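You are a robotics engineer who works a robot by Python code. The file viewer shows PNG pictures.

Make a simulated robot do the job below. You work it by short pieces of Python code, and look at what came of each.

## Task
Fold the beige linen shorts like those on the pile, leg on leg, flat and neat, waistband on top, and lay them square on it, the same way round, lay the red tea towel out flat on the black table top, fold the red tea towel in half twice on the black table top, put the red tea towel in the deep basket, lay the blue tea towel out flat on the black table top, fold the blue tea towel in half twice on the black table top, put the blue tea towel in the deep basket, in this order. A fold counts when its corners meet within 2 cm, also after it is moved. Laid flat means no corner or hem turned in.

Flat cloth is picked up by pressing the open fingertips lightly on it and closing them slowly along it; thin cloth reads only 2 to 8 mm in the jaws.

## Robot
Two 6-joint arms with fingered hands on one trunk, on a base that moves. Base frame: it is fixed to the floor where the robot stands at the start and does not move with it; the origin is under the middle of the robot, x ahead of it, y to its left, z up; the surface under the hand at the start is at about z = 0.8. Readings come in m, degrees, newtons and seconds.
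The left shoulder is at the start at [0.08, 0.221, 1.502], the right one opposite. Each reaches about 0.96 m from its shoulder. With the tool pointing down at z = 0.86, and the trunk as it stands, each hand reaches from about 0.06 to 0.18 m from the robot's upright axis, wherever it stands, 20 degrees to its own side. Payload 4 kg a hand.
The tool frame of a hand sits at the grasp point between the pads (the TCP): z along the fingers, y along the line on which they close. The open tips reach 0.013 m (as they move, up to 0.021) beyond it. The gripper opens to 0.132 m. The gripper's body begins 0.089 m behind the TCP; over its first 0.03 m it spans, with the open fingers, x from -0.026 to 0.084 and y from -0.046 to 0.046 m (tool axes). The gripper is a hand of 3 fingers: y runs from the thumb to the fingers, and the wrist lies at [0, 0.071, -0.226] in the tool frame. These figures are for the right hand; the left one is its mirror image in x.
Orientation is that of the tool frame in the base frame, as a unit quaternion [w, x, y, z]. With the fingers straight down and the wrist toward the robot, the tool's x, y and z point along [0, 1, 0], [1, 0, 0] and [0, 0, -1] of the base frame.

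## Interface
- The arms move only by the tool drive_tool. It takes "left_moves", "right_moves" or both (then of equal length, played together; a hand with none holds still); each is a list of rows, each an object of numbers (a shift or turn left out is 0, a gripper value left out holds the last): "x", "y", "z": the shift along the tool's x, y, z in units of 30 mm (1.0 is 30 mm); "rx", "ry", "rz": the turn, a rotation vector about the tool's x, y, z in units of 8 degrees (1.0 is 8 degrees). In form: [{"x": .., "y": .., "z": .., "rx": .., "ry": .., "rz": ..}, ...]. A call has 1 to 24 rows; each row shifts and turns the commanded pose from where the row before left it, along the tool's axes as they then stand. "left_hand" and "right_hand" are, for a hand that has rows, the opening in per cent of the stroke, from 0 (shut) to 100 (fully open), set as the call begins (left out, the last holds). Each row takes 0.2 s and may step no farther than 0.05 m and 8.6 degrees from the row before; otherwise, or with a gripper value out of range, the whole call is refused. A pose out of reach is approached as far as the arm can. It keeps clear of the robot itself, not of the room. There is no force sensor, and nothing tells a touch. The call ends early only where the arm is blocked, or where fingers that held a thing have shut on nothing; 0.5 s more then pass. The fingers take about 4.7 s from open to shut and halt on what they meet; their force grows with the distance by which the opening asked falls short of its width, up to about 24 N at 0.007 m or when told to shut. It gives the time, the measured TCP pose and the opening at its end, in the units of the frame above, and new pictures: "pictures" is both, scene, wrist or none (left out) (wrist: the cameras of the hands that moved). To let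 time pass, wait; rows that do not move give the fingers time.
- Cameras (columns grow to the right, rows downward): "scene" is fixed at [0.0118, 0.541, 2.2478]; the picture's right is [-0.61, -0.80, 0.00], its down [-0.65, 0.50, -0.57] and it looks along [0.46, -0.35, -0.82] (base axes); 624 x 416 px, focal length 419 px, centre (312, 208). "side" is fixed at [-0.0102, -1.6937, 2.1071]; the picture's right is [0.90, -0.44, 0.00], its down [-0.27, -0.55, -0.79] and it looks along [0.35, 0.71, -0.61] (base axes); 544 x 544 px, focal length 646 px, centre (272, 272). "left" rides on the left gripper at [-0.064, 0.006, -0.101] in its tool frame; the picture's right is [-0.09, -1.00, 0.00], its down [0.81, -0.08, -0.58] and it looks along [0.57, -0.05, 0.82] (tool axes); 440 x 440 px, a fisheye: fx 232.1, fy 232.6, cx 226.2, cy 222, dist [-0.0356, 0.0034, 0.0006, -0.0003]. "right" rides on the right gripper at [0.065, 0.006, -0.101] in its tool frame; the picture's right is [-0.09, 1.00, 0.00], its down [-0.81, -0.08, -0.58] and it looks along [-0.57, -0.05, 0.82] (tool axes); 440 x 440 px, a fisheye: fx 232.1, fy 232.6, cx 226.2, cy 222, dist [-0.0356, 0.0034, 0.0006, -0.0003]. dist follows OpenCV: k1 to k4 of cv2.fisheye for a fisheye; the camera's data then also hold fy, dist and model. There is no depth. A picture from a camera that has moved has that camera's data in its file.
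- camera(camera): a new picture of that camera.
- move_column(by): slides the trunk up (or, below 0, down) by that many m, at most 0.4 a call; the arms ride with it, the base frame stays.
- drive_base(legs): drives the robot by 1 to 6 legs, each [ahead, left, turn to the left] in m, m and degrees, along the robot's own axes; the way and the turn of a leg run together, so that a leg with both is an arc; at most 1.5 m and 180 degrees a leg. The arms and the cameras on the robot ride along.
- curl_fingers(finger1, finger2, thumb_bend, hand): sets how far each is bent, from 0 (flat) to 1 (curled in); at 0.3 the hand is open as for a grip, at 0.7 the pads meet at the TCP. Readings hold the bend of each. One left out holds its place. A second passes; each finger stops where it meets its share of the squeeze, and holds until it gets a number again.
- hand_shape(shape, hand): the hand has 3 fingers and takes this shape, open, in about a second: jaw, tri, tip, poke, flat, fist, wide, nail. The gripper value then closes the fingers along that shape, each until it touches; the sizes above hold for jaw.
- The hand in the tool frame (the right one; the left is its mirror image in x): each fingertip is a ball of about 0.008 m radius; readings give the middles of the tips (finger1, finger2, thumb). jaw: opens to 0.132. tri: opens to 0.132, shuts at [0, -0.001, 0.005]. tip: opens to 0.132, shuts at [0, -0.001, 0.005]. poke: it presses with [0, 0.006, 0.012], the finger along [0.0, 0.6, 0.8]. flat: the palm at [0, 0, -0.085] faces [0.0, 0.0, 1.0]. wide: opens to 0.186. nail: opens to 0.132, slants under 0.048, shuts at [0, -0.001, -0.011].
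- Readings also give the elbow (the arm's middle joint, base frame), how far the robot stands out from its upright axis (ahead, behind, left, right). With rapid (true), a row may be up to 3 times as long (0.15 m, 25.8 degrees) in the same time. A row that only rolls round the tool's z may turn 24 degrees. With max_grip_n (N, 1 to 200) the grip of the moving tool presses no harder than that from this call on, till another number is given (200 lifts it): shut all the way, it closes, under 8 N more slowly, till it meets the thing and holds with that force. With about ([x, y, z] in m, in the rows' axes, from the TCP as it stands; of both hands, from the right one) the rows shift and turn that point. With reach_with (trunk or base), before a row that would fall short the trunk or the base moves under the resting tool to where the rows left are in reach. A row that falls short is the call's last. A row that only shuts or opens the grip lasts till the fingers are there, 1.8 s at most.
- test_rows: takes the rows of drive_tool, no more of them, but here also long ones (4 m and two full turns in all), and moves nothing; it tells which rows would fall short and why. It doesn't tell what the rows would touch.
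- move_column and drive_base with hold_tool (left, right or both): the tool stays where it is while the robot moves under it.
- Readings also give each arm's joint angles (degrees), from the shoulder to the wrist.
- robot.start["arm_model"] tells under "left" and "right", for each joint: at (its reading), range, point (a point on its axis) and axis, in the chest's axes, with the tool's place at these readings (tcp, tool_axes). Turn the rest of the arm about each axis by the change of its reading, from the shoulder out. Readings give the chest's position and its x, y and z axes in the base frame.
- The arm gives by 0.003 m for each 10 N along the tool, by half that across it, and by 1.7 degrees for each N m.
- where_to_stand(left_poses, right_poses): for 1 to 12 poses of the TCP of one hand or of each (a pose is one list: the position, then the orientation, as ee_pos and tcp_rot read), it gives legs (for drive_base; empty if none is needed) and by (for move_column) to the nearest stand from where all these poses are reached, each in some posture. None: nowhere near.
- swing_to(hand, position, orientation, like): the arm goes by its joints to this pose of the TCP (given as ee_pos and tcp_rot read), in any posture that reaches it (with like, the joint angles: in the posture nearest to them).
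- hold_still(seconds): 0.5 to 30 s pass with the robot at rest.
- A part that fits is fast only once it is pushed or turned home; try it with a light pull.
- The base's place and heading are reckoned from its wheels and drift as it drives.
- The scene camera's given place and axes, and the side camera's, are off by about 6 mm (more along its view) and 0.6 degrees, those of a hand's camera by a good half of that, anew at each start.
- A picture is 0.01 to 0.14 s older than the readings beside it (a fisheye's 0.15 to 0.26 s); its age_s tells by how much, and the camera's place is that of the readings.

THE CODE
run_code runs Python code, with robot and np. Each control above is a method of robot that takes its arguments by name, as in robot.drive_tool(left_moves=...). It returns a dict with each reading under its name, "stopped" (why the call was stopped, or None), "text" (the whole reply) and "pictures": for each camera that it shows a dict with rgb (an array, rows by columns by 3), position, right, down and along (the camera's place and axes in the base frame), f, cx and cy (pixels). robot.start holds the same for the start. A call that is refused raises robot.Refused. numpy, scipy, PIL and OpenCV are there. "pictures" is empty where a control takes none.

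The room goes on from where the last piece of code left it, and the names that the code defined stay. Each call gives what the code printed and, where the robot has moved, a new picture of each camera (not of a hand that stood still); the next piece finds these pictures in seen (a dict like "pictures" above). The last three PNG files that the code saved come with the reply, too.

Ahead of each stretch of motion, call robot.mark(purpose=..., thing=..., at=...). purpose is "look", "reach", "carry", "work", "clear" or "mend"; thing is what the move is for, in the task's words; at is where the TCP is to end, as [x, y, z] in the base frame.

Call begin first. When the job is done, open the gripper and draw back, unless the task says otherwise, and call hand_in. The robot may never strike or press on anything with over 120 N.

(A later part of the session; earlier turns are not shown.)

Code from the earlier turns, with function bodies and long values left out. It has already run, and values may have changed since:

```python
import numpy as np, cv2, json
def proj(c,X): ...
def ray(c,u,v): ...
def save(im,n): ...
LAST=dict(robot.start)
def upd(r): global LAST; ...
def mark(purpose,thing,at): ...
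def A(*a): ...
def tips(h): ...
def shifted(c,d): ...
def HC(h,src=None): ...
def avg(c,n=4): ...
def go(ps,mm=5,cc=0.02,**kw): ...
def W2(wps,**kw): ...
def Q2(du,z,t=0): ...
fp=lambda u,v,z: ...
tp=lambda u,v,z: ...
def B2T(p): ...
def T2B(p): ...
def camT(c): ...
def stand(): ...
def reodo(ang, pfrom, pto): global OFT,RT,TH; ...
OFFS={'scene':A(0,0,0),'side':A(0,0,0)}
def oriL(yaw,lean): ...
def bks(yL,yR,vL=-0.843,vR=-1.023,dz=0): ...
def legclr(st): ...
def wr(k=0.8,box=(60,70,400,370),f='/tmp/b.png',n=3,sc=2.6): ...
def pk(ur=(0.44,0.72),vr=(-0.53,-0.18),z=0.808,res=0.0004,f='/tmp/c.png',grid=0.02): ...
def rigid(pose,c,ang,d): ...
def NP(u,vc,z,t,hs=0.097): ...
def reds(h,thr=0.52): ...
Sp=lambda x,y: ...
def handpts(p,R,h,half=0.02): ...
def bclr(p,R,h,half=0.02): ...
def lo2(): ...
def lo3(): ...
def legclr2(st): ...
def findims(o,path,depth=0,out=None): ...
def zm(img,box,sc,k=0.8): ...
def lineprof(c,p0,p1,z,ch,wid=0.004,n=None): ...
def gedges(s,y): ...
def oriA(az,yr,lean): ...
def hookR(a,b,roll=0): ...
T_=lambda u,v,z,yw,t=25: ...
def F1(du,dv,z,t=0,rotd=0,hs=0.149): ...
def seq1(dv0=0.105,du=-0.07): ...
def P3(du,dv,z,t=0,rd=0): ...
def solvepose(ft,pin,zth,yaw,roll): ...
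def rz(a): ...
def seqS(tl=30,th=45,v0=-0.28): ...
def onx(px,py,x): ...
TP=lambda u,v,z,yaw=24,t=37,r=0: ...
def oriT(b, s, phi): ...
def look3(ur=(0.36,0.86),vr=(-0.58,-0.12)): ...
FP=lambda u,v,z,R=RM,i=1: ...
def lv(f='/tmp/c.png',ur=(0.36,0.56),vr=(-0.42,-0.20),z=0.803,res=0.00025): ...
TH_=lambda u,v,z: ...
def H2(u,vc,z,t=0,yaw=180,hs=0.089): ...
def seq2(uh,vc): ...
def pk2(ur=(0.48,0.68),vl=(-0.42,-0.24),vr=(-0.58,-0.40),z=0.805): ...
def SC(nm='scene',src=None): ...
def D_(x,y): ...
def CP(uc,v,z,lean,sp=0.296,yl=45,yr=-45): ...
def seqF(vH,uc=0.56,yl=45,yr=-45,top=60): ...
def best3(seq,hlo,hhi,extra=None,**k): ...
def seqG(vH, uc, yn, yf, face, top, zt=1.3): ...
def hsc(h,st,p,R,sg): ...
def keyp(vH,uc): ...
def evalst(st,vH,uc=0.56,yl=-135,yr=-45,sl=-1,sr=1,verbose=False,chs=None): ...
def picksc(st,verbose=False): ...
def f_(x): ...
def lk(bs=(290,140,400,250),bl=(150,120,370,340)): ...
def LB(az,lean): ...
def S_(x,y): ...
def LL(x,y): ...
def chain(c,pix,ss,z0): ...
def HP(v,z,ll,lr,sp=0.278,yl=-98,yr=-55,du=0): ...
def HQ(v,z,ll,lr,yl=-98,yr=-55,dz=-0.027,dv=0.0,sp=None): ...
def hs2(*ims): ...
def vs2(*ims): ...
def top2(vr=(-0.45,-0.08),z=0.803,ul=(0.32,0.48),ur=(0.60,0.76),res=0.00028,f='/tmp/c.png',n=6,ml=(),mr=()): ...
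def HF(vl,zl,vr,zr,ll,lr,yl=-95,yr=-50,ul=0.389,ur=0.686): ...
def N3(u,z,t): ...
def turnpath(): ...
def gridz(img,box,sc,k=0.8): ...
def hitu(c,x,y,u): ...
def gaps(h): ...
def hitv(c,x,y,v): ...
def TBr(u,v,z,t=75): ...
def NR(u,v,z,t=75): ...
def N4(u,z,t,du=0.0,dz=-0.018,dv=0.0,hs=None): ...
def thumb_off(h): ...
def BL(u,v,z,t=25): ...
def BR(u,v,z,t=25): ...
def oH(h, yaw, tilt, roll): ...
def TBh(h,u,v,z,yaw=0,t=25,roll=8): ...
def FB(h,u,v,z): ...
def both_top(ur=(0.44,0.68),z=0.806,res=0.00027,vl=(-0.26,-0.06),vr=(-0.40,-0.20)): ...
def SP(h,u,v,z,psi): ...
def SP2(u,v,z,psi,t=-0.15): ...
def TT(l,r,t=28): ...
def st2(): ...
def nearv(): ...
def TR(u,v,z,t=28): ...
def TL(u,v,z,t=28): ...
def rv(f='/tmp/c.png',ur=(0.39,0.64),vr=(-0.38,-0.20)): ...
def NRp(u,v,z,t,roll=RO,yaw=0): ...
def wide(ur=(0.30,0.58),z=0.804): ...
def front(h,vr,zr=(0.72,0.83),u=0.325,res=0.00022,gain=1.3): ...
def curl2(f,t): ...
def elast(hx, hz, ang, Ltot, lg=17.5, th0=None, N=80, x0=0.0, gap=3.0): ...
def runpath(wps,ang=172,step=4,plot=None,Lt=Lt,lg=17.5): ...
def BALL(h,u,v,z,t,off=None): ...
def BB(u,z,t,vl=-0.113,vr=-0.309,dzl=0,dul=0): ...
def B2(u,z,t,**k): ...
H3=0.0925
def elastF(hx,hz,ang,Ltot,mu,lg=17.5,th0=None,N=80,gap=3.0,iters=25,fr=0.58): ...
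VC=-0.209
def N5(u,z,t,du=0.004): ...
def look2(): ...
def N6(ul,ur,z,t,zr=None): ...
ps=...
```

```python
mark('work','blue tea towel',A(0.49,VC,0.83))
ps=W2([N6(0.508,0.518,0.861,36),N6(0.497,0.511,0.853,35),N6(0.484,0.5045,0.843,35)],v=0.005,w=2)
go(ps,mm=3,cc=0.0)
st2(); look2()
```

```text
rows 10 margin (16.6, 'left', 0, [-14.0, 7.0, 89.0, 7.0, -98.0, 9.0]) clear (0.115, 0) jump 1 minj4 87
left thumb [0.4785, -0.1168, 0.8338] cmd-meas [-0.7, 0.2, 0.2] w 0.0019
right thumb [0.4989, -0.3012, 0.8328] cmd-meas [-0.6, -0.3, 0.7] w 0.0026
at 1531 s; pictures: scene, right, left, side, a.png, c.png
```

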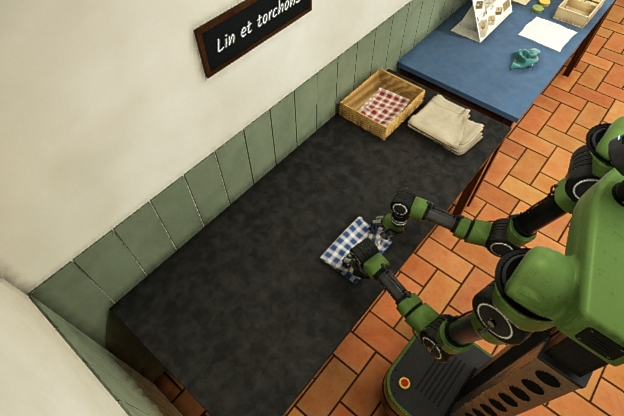

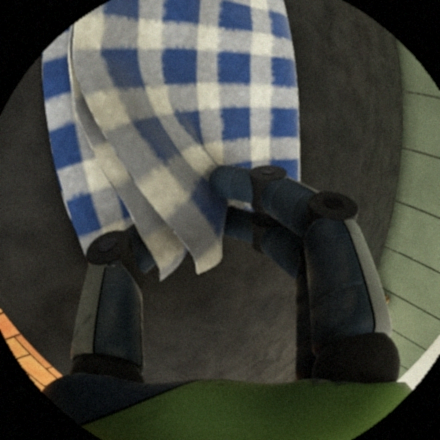

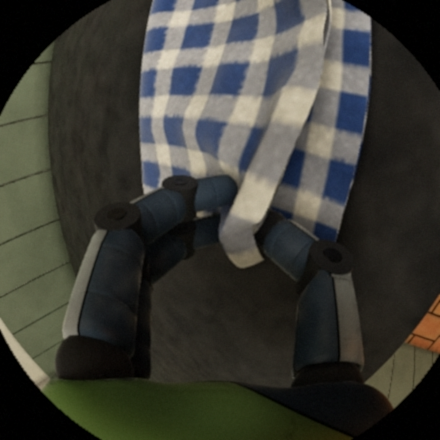

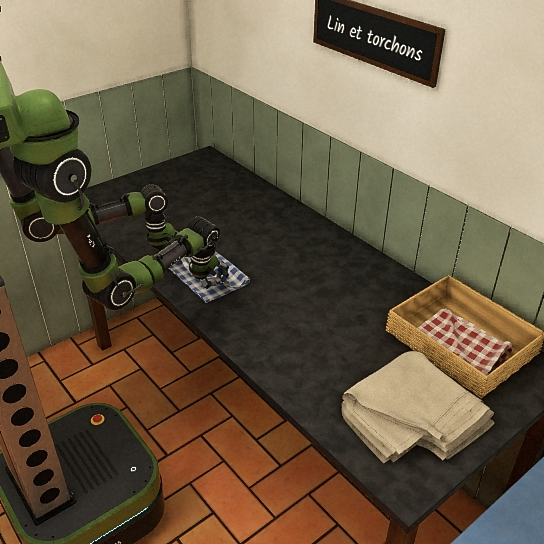

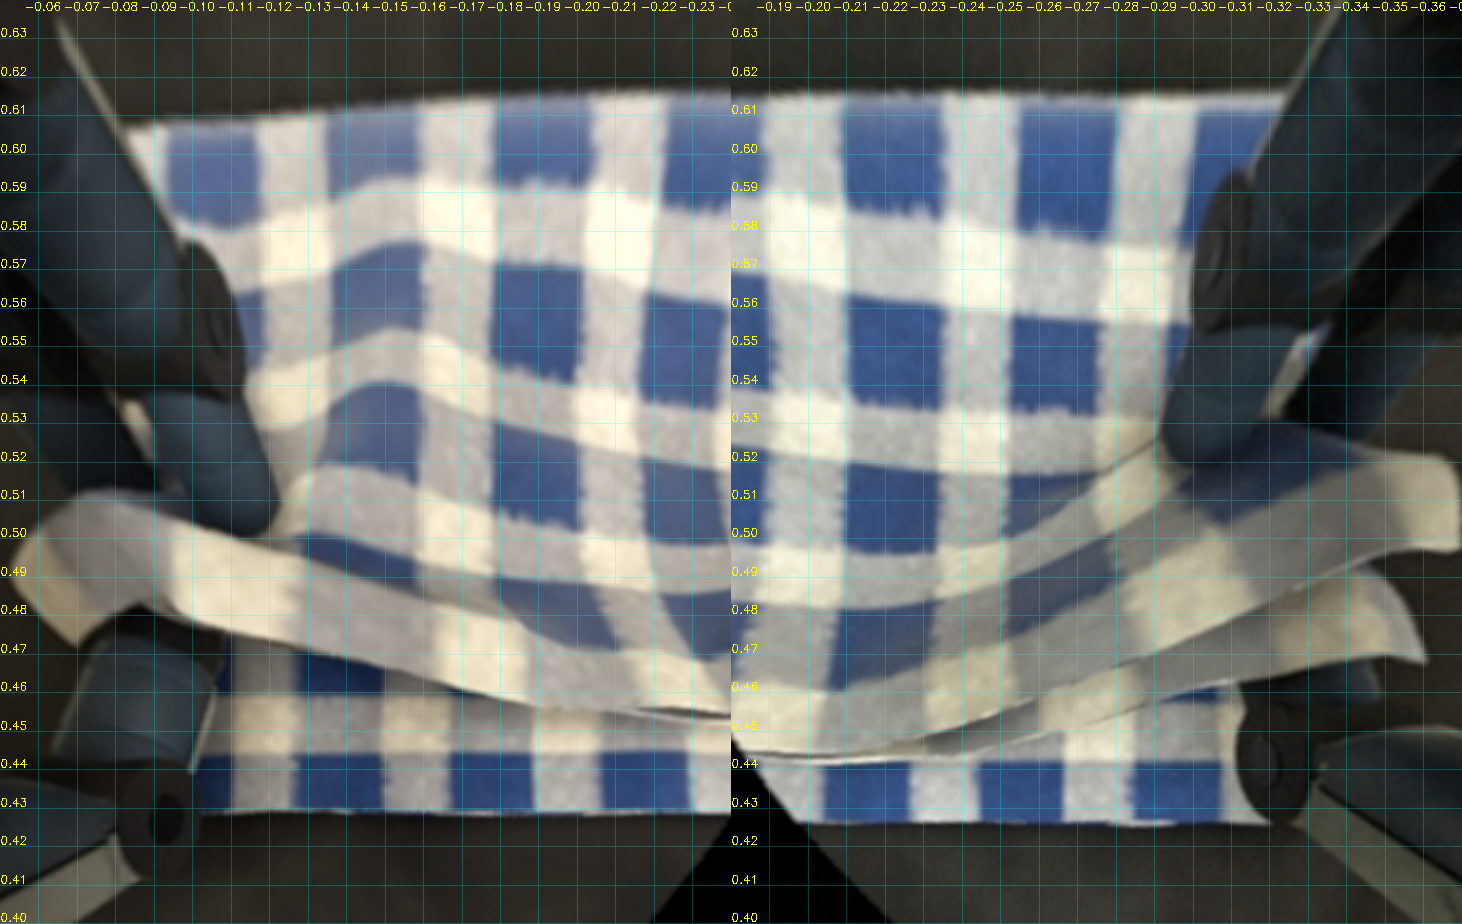

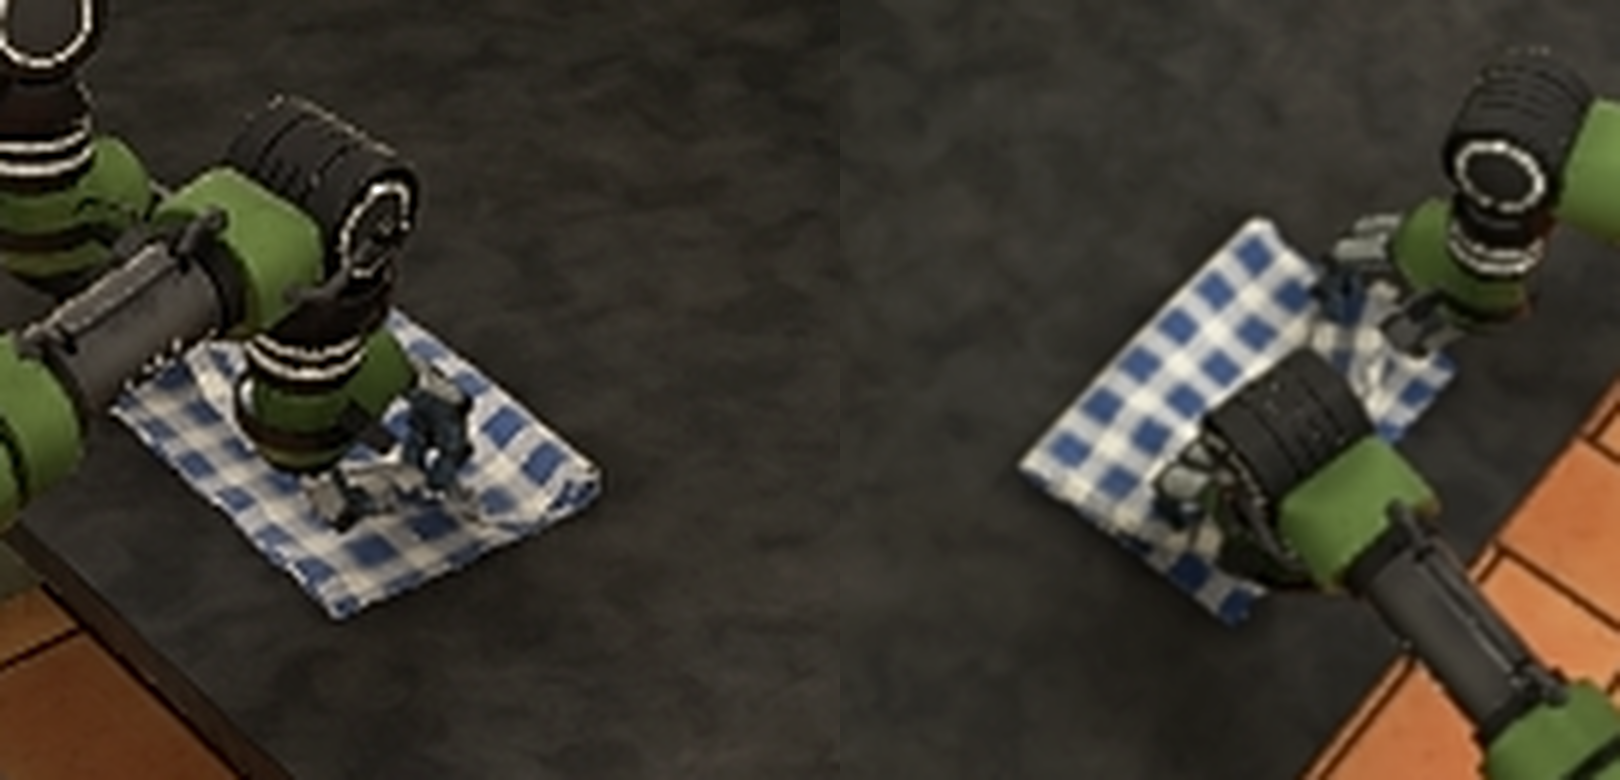

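```python
ps=W2([N6(0.4785,0.501,0.834,35),N6(0.4755,0.4995,0.8275,35)],v=0.004,w=2)
go(ps,mm=3,cc=0.0)
st2(); look2()
for h in ('left','right'): print(h,tips(h).round(4).tolist(), {k:LAST[k] for k in LAST if k.startswith(h) and 'bend' in k or k.startswith(h) and 'curl' in k})
```

```text
rows 6 margin (18.5, 'left', 0, [-14.0, 3.0, 91.0, 7.0, -96.0, 10.0]) clear (0.116, 0) jump 1 minj4 85
left thumb [0.4697, -0.1169, 0.8181] cmd-meas [-0.4, 0.2, 0.4] w 0.0019
right thumb [0.4937, -0.3013, 0.8179] cmd-meas [-0.4, -0.3, 0.1] w 0.0026
left [[0.4771, -0.1282, 0.8298], [0.4802, -0.1049, 0.826], [0.4697, -0.1169, 0.8181]] {'left_bend': [0.74, 0.73, 0.69]}
right [[0.5009, -0.2898, 0.8306], [0.5034, -0.3135, 0.8264], [0.4937, -0.3013, 0.8179]] {'right_bend': [0.73, 0.73, 0.69]}
at 1533 s; pictures: scene, right, left, side, a.png, c.png
```

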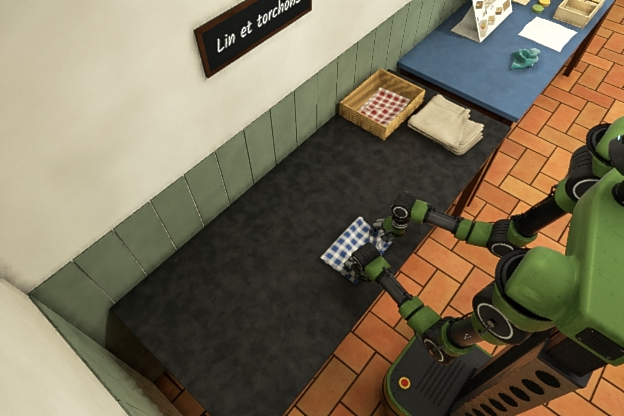

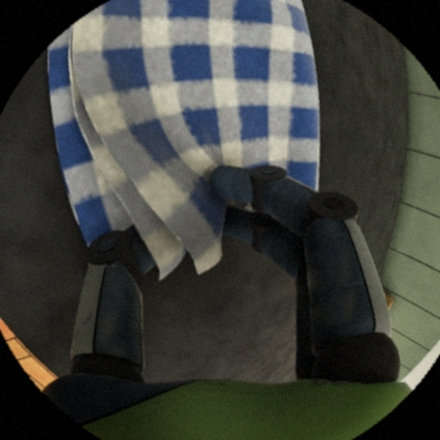

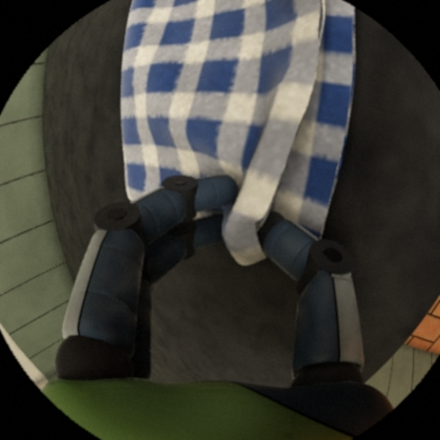

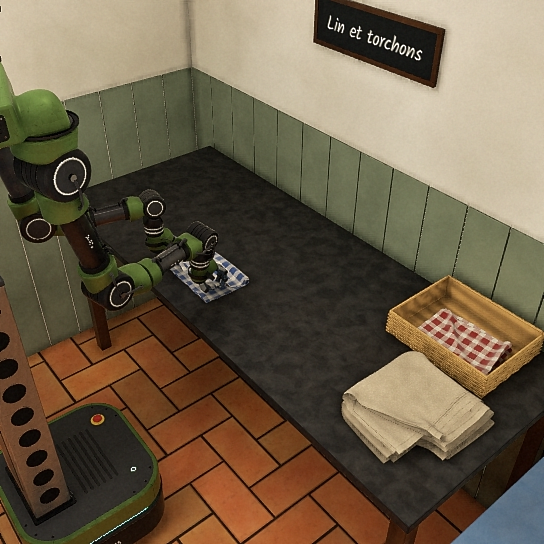

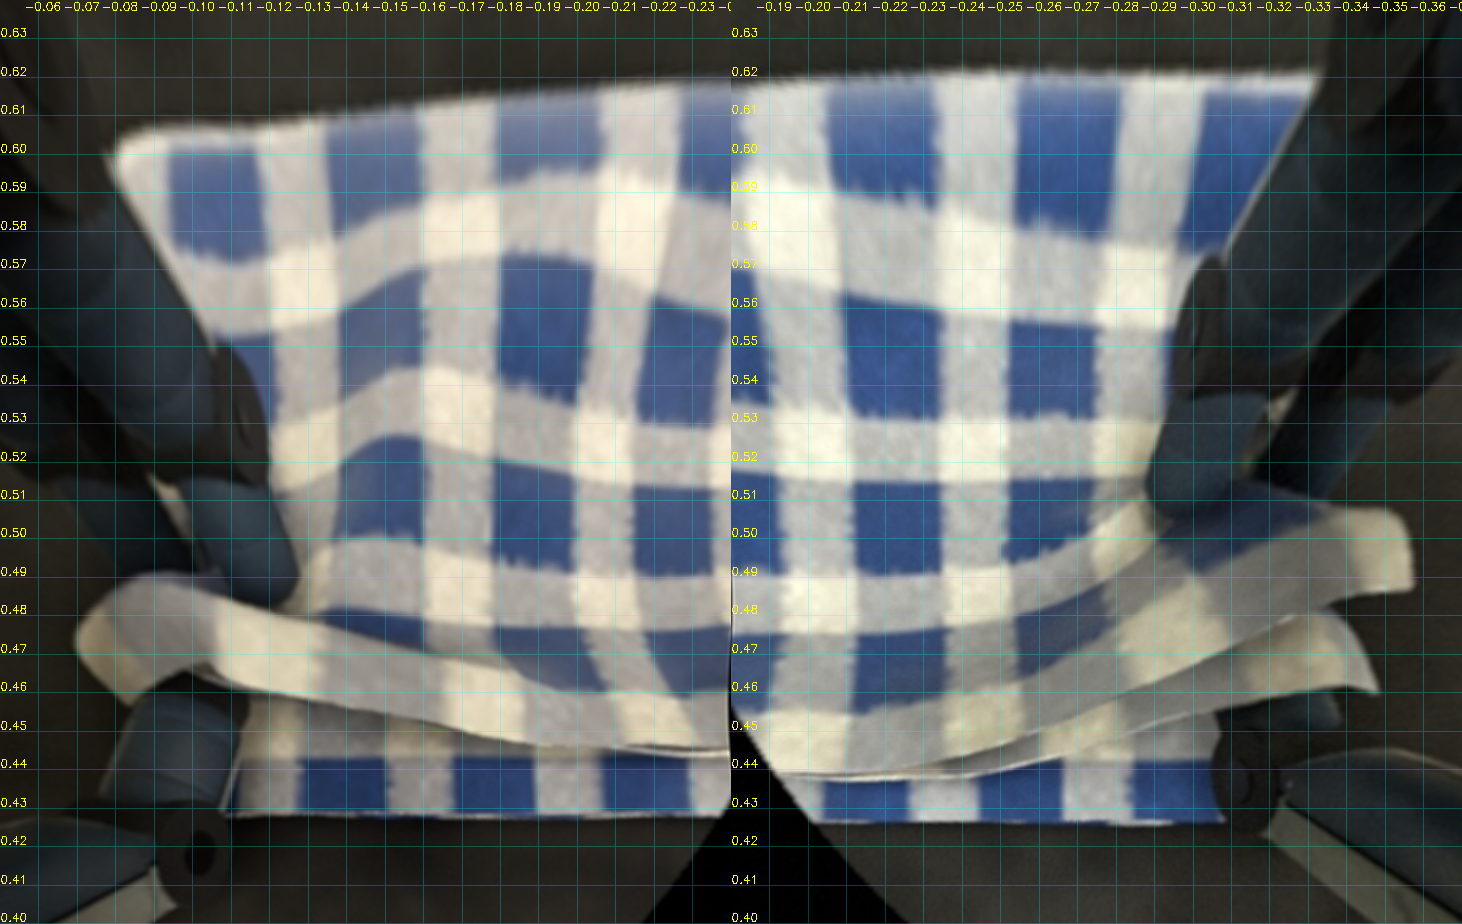

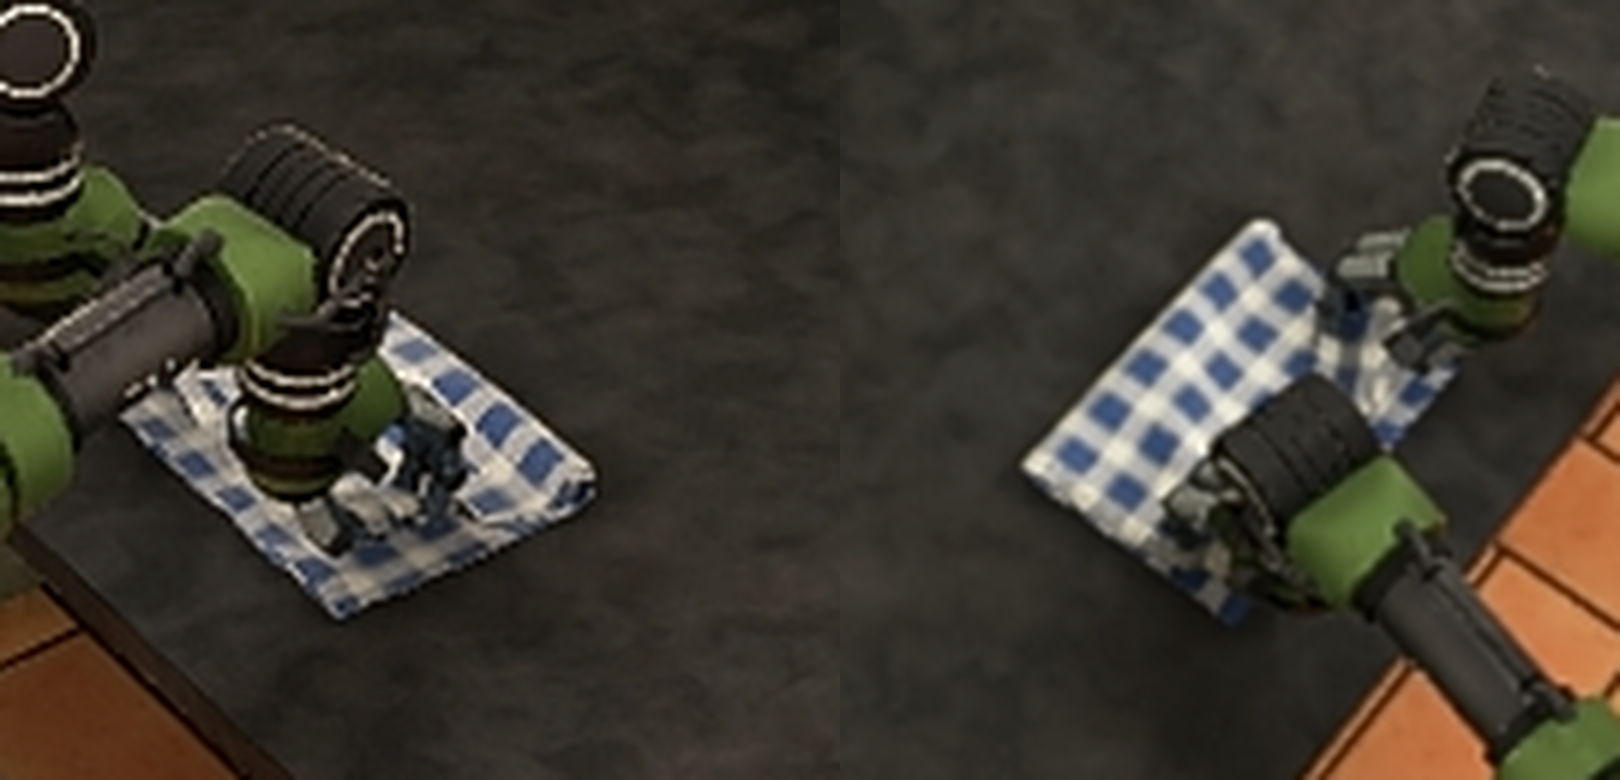

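```python
mark('clear','blue tea towel',A(0.40,VC,0.87))
for h in ('right','left'):
    upd(robot.curl_fingers(finger1=0.40,finger2=0.40,hand=h))
for h in ('left','right'): print(h,tips(h).round(4).tolist(), LAST[h+'_bend'])
look2()
```

```text
left [[0.5161, -0.1297, 0.8476], [0.5171, -0.1068, 0.844], [0.4729, -0.1175, 0.8208]] [0.47, 0.47, 0.72]
right [[0.5486, -0.2884, 0.8572], [0.5513, -0.3123, 0.8541], [0.4952, -0.301, 0.8206]] [0.4, 0.4, 0.72]
at 1535 s; pictures: scene, right, left, side, a.png, c.png
```

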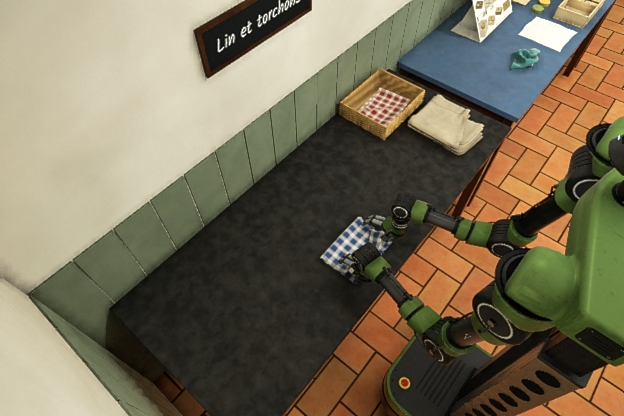

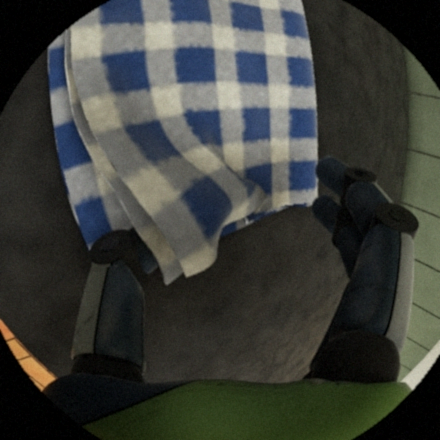

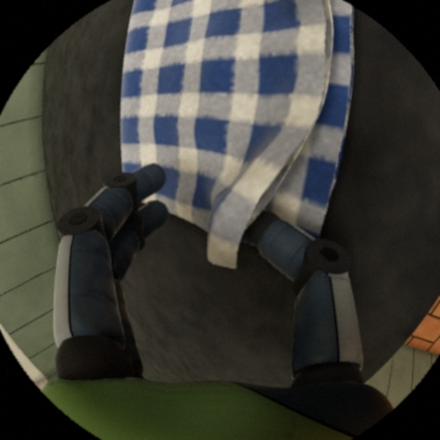

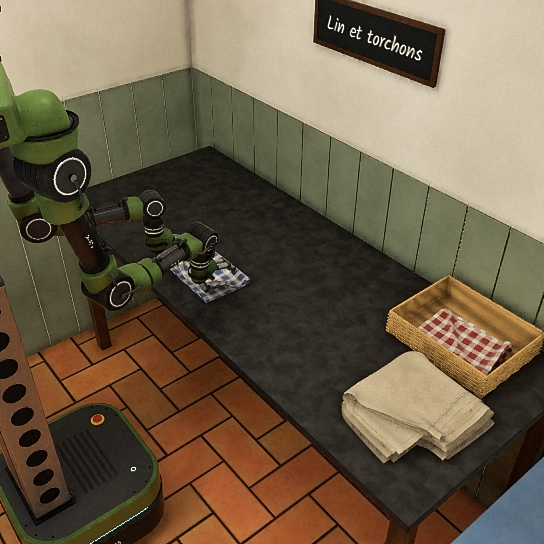

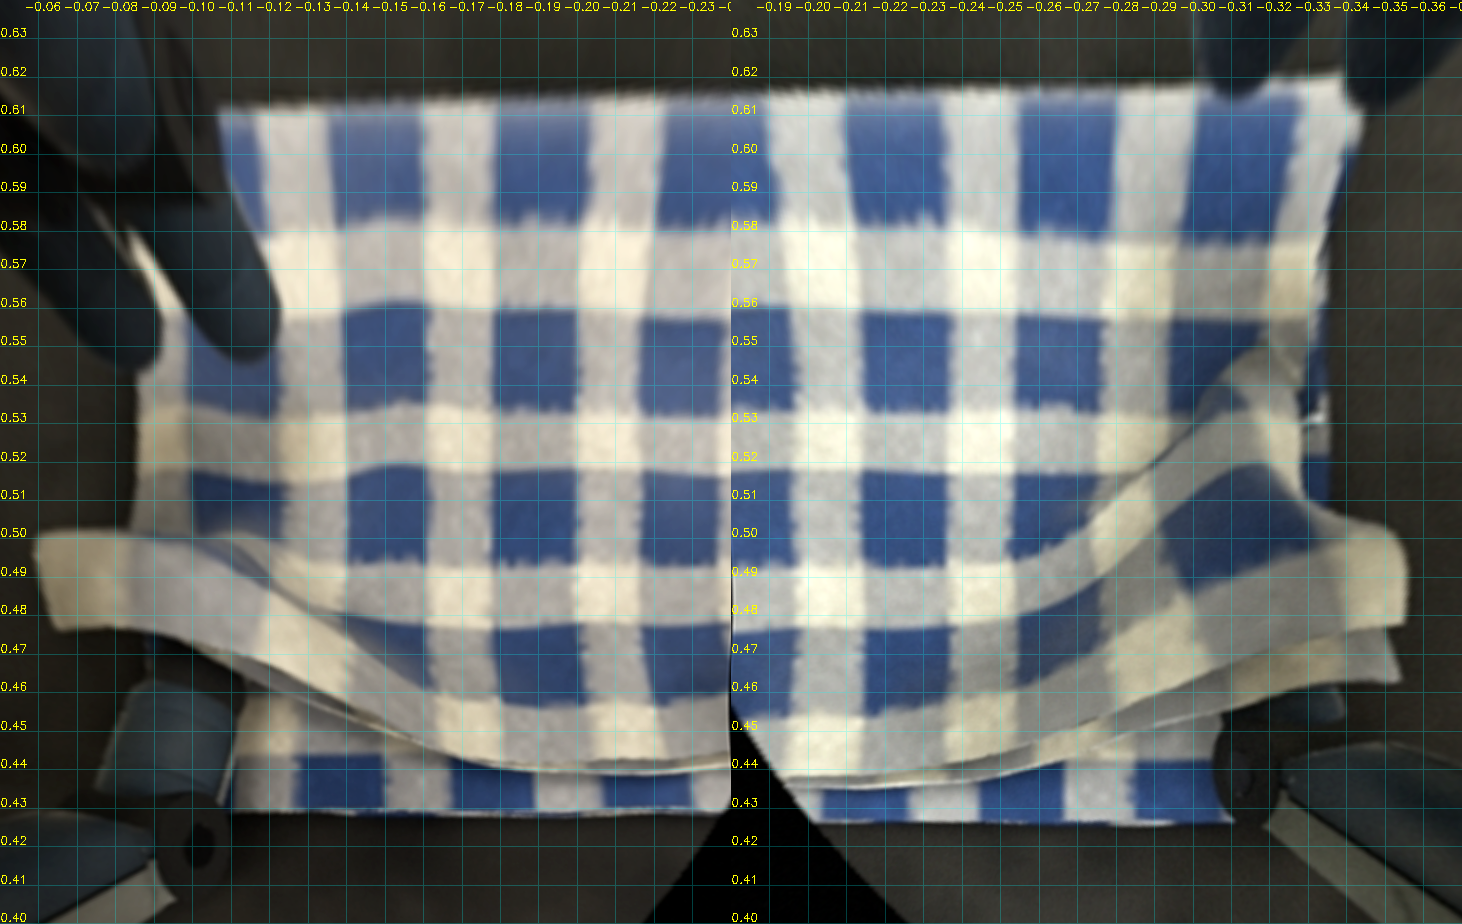

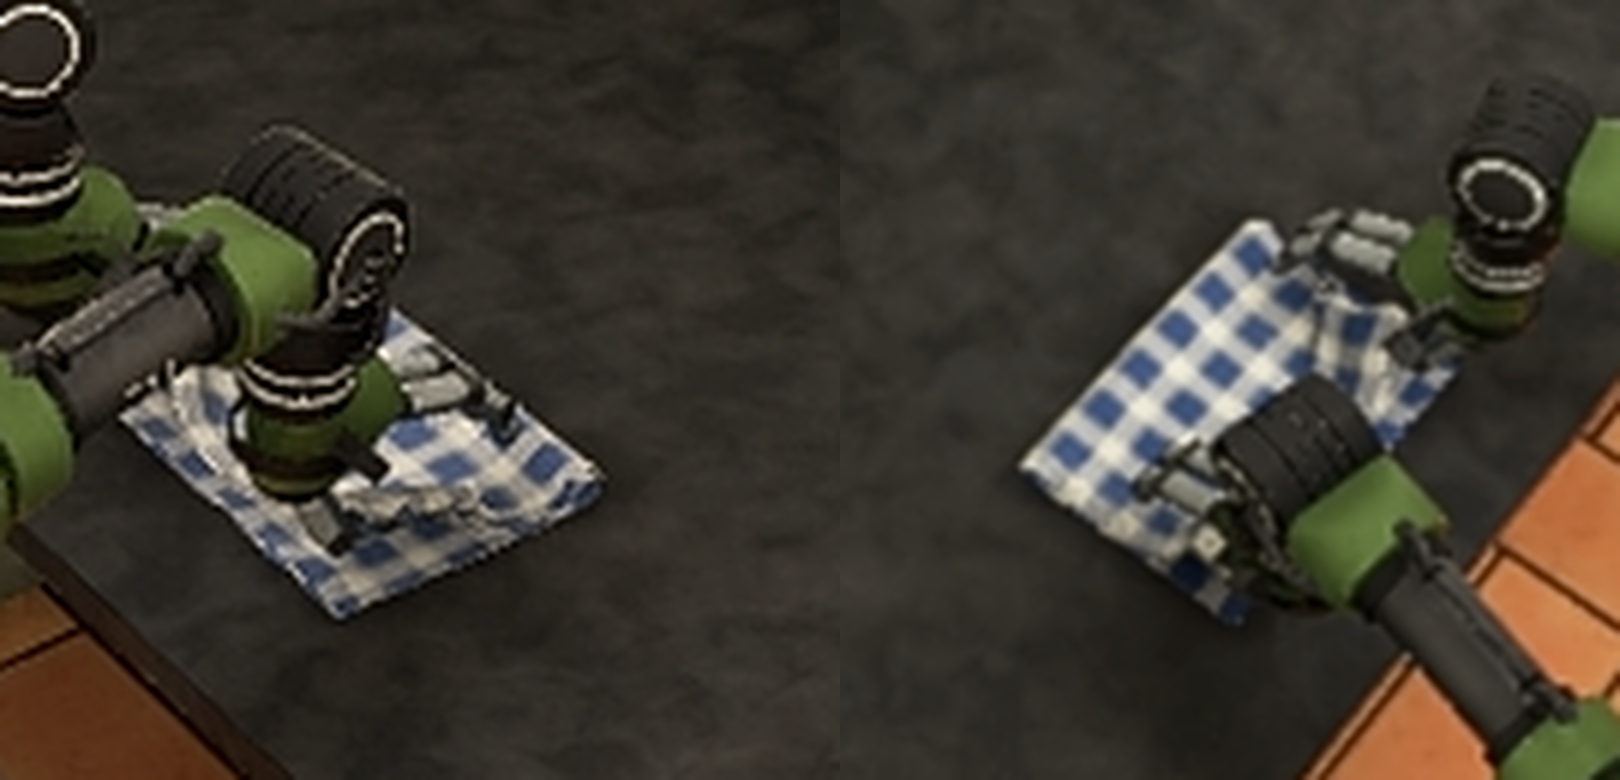

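```python
ps=W2([N6(0.445,0.455,0.8265,35),N6(0.405,0.405,0.8265,35),N6(0.392,0.392,0.845,35),N6(0.395,0.395,0.875,34)],v=0.009,w=2)
go(ps,mm=3,cc=0.0)
st2(); look2()
```

```text
rows 19 margin (11.6, 'right', 18, [-17.0, -10.0, 110.0, 8.0, -103.0, 14.0]) clear (0.115, 18) jump 2 minj4 86
left thumb [0.392, -0.1172, 0.8685] cmd-meas [0.0, 0.2, 0.2] w 0.0498
right thumb [0.3908, -0.3012, 0.8684] cmd-meas [-0.6, -0.1, 0.0] w 0.0499
at 1540 s; pictures: scene, right, left, side, a.png, c.png
```

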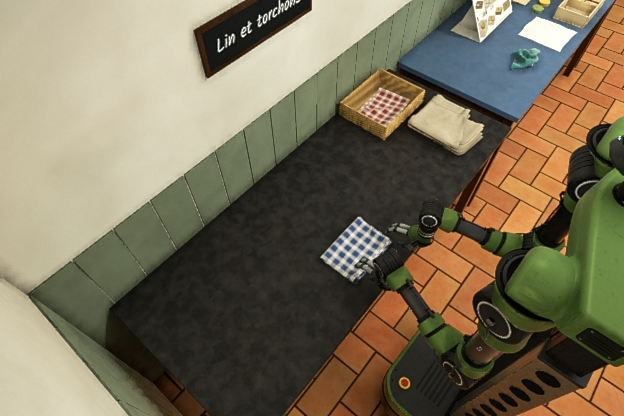

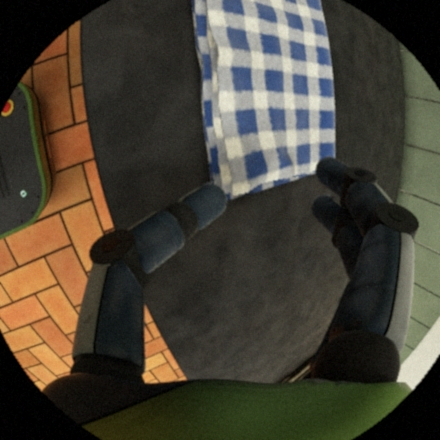

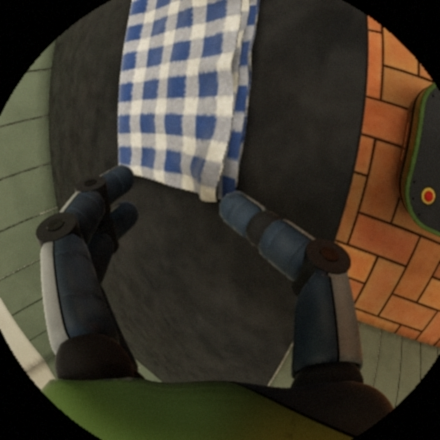

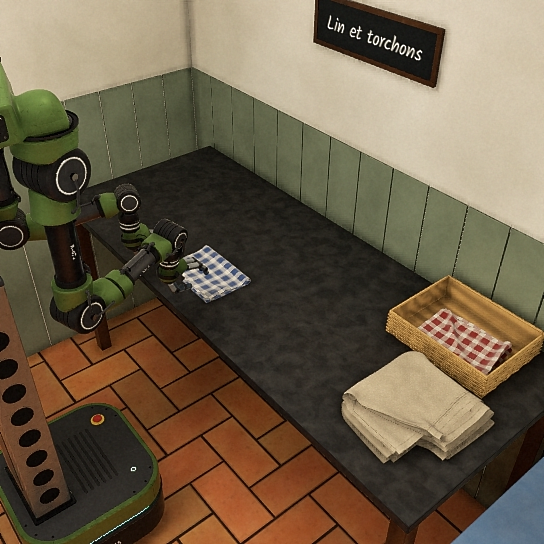

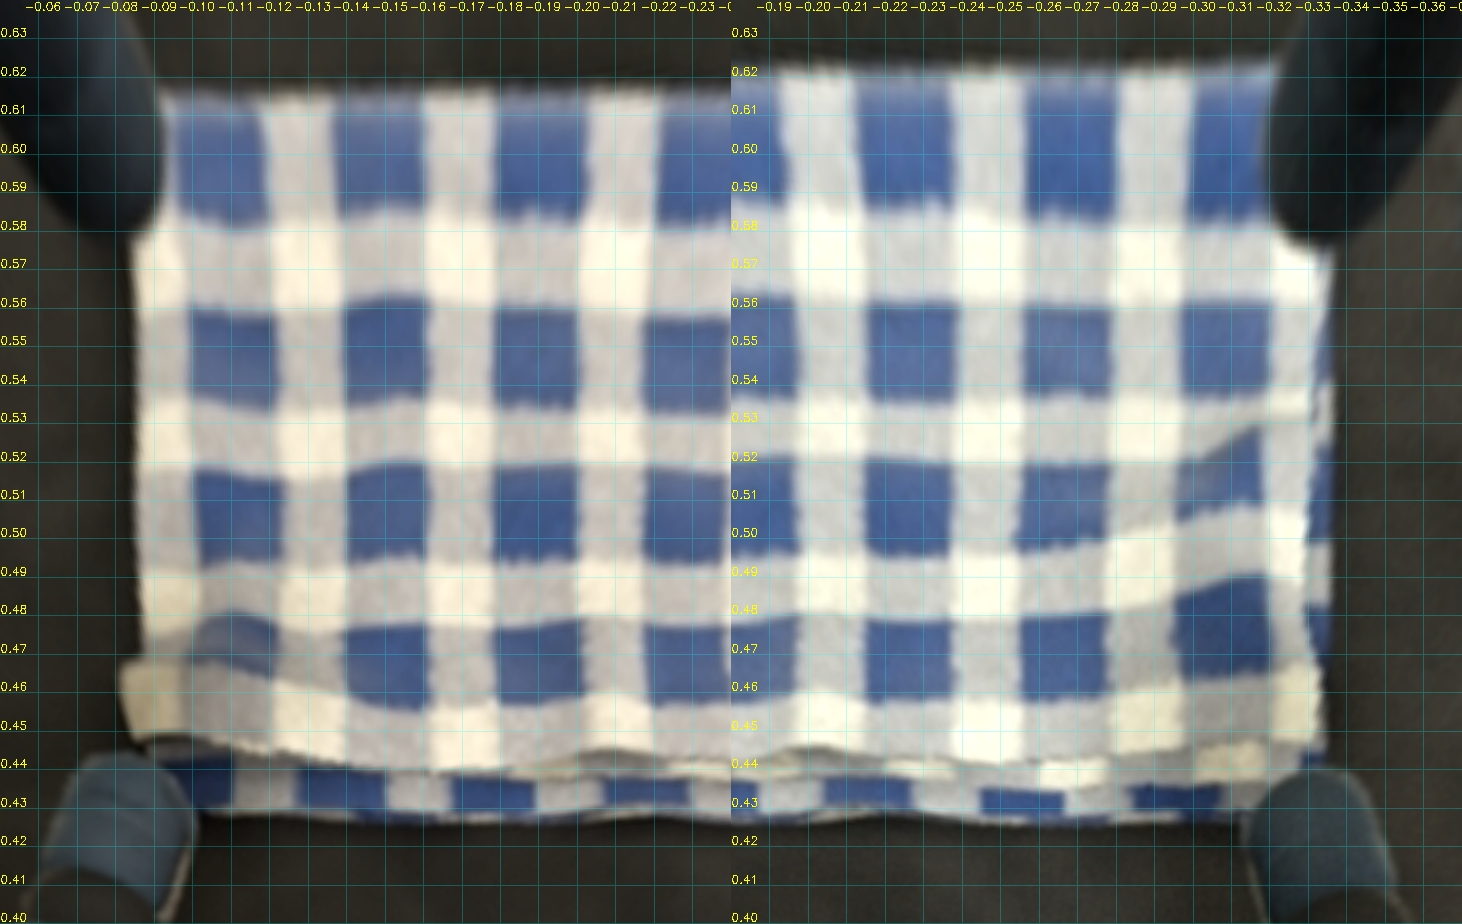

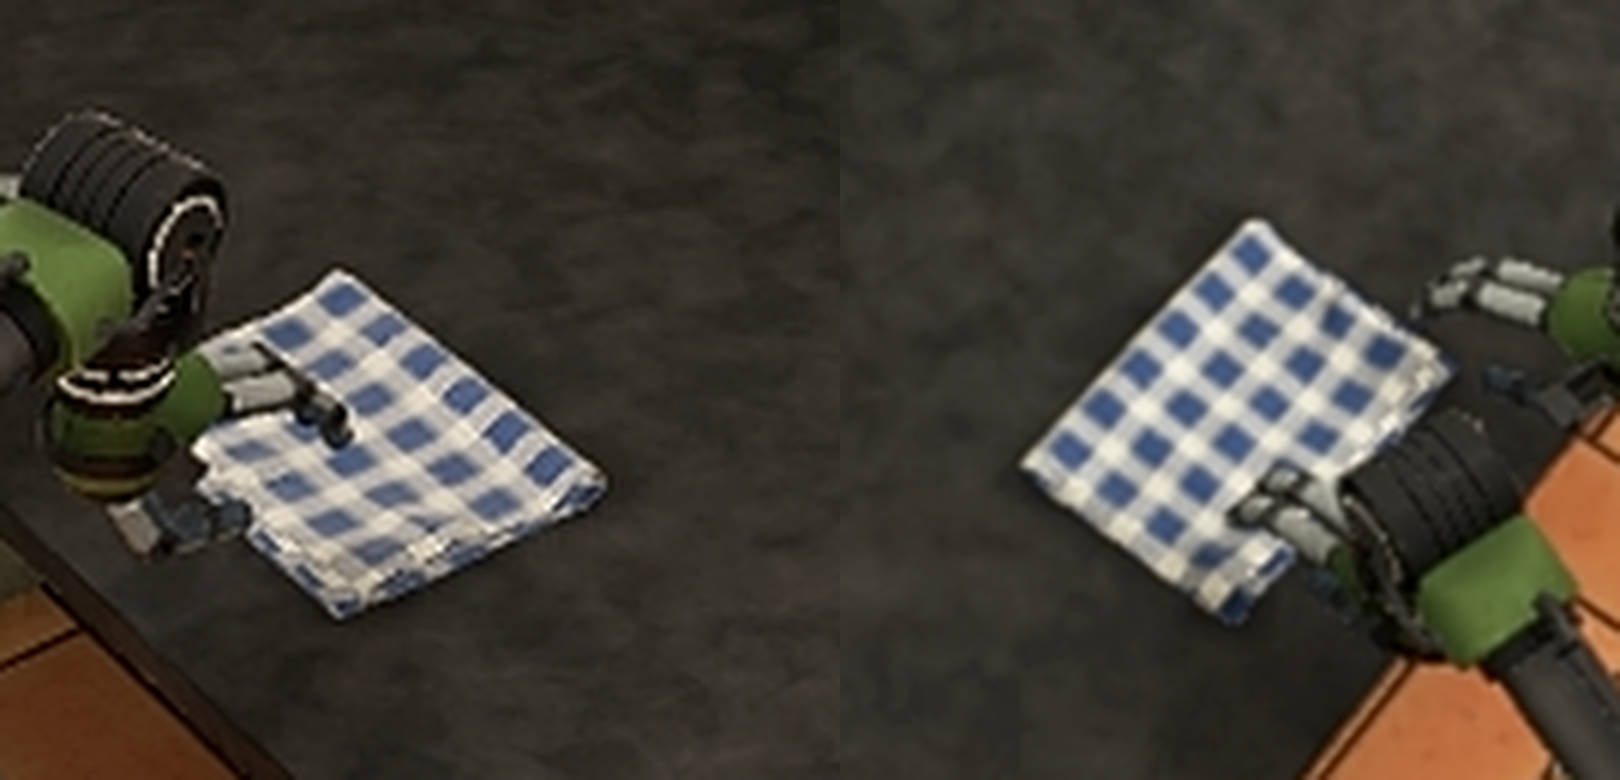

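```python
for c in ('left','right','side','scene'): avg(c,10)
a=zm(seen['right']['rgb'],(185,110,305,230),7,0.9); b=zm(seen['left']['rgb'],(150,110,270,230),7,0.9)
save(np.hstack([b,a]),'/tmp/a.png')
save(np.hstack([zm(seen['side']['rgb'],(175,240,255,310),11,0.9),zm(seen['scene']['rgb'],(320,215,400,285),11,0.9)]),'/tmp/c.png')
for h in ('left','right'): print(h,HC(h)['position'] if isinstance(HC(h),dict) else HC(h))
```

```text
left [ 0.33856836 -0.16513702  0.96795736]
right [ 0.33917527 -0.25461201  0.97045006]
at 1540 s; pictures: a.png, c.png
```

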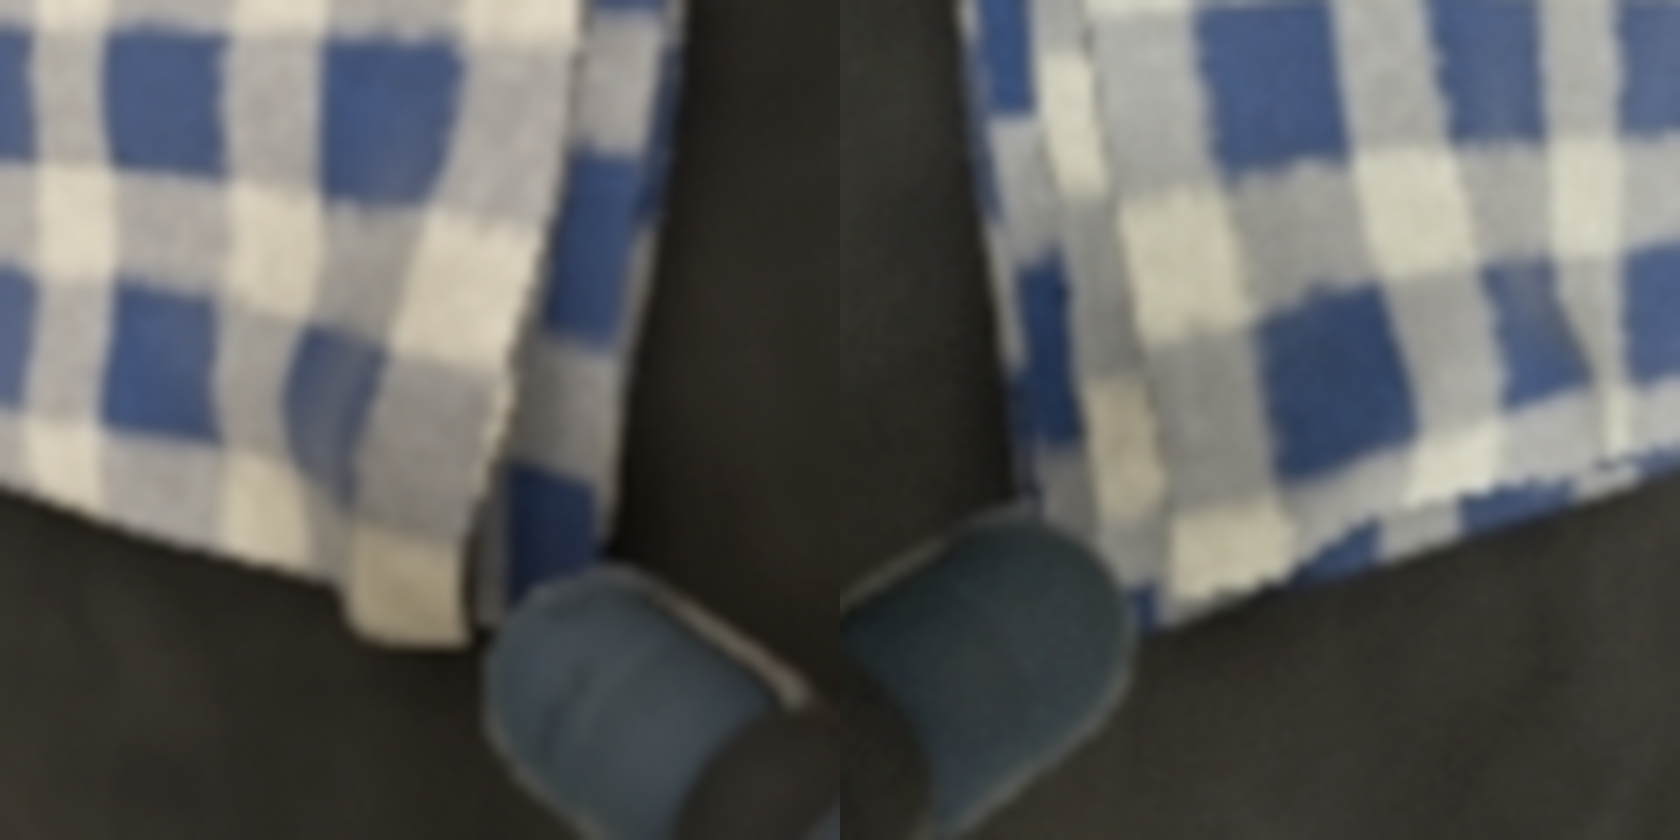

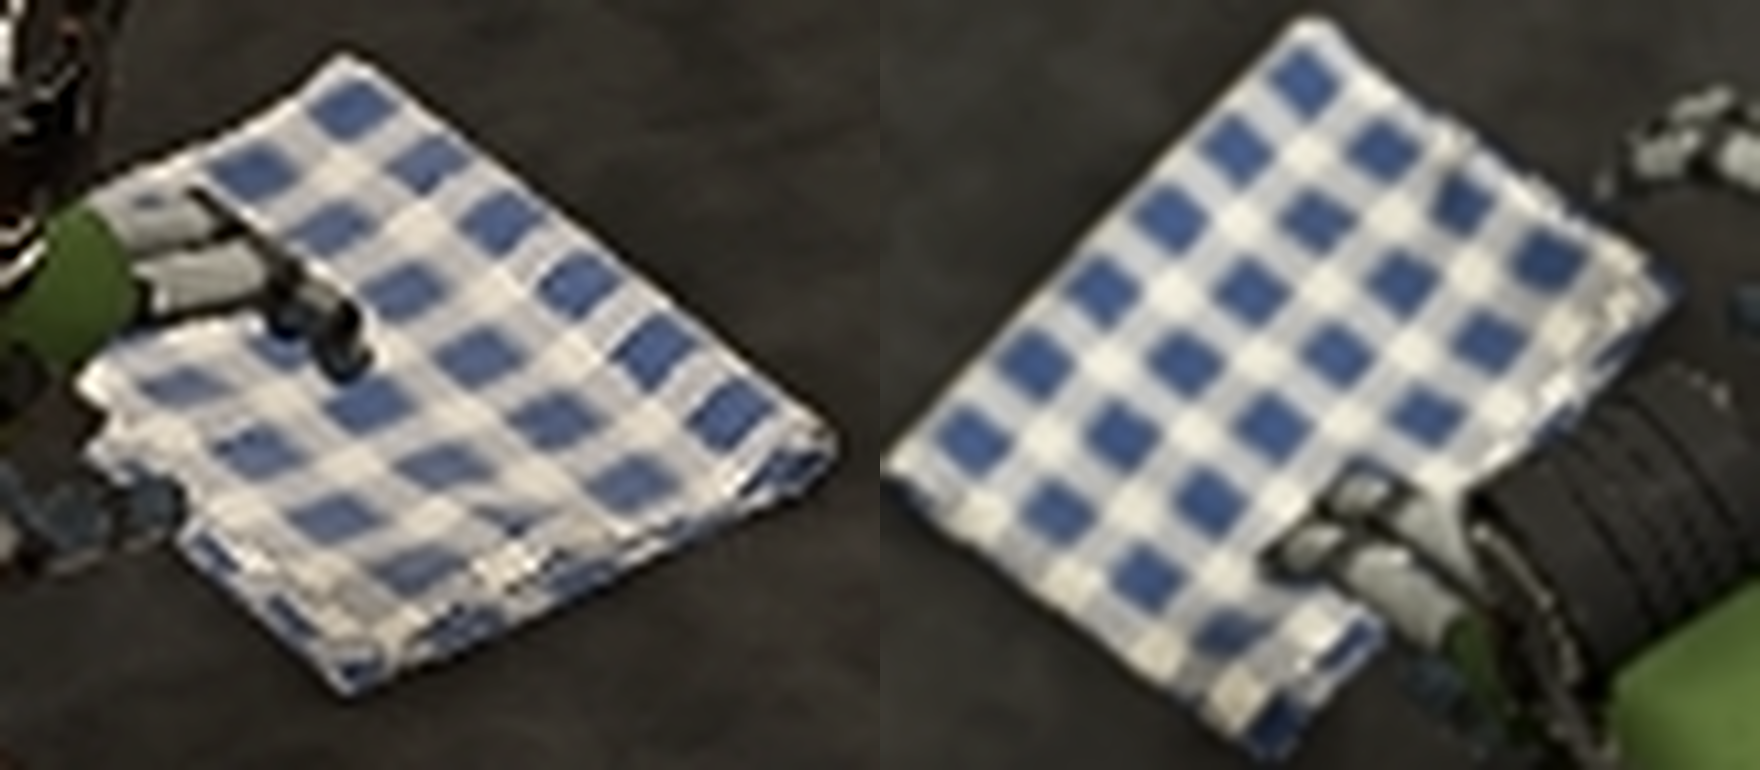

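```python
cs=shifted(camT(seen['side']),OFFS['side']); cc_=shifted(camT(seen['scene']),OFFS['scene'])
cr=HC('right'); cl=HC('left')
# rays from wrist cams through the corners, overlay on side/scene for different heights
def rayz(c,px,py,z):
    d=ray(c,px,py); return c['position']+d*(z-c['position'][2])/d[2]
C4px=(185+(1180-840)/7-0.5,110+598/7-0.5)
M4px=(150+470/7-0.5,110+645/7-0.5)
sc=22
box=(196,284,226,308)
im=zm(seen['side']['rgb'],box,sc,0.9).copy()
for z in (0.803,0.808,0.813,0.818,0.823):
    X=rayz(cr,*C4px,z); p=proj(cs,X); print('C4',X.round(4),np.round(p,1))
    cv2.circle(im,(int((p[0]+0.5-box[0])*sc),int((p[1]+0.5-box[1])*sc)),4,(255,0,0),-1)
for X in (A(0.425,-0.333,0.803),A(0.425,-0.325,0.801)):
    p=proj(cs,X); cv2.circle(im,(int((p[0]+0.5-box[0])*sc),int((p[1]+0.5-box[1])*sc)),4,(0,255,0),-1)
box2=(342,265,372,289)
im2=zm(seen['scene']['rgb'],box2,sc,0.9).copy()
for z in (0.803,0.808,0.813,0.818,0.823):
    X=rayz(cl,*M4px,z); p=proj(cc_,X); print('M4',X.round(4),np.round(p,1))
    cv2.circle(im2,(int((p[0]+0.5-box2[0])*sc),int((p[1]+0.5-box2[1])*sc)),4,(255,0,0),-1)
p=proj(cc_,A(0.428,-0.087,0.802)); cv2.circle(im2,(int((p[0]+0.5-box2[0])*sc),int((p[1]+0.5-box2[1])*sc)),4,(0,255,0),-1)
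box3=(172,262,202,286)
im3=zm(seen['side']['rgb'],box3,sc,0.9).copy()
for z in (0.803,0.808,0.813,0.818,0.823):
    X=rayz(cl,*M4px,z); p=proj(cs,X)
    cv2.circle(im3,(int((p[0]+0.5-box3[0])*sc),int((p[1]+0.5-box3[1])*sc)),4,(255,0,0),-1)
p=proj(cs,A(0.428,-0.087,0.802)); cv2.circle(im3,(int((p[0]+0.5-box3[0])*sc),int((p[1]+0.5-box3[1])*sc)),4,(0,255,0),-1)
save(np.hstack([im,im2,im3]),'/tmp/a.png')
```

```text
C4 [ 0.4494 -0.3322  0.803 ] [213.7 301.1]
C4 [ 0.4461 -0.3299  0.808 ] [212.3 299.9]
C4 [ 0.4428 -0.3276  0.813 ] [210.9 298.7]
C4 [ 0.4395 -0.3253  0.818 ] [209.5 297.6]
C4 [ 0.4362 -0.323   0.823 ] [208.1 296.4]
M4 [ 0.4485 -0.0838  0.803 ] [351.7 281.7]
M4 [ 0.4452 -0.0862  0.808 ] [352.9 281.2]
M4 [ 0.4418 -0.0887  0.813 ] [354.1 280.7]
M4 [ 0.4385 -0.0912  0.818 ] [355.3 280.2]
M4 [ 0.4352 -0.0936  0.823 ] [356.6 279.6]
at 1540 s; pictures: a.png
```

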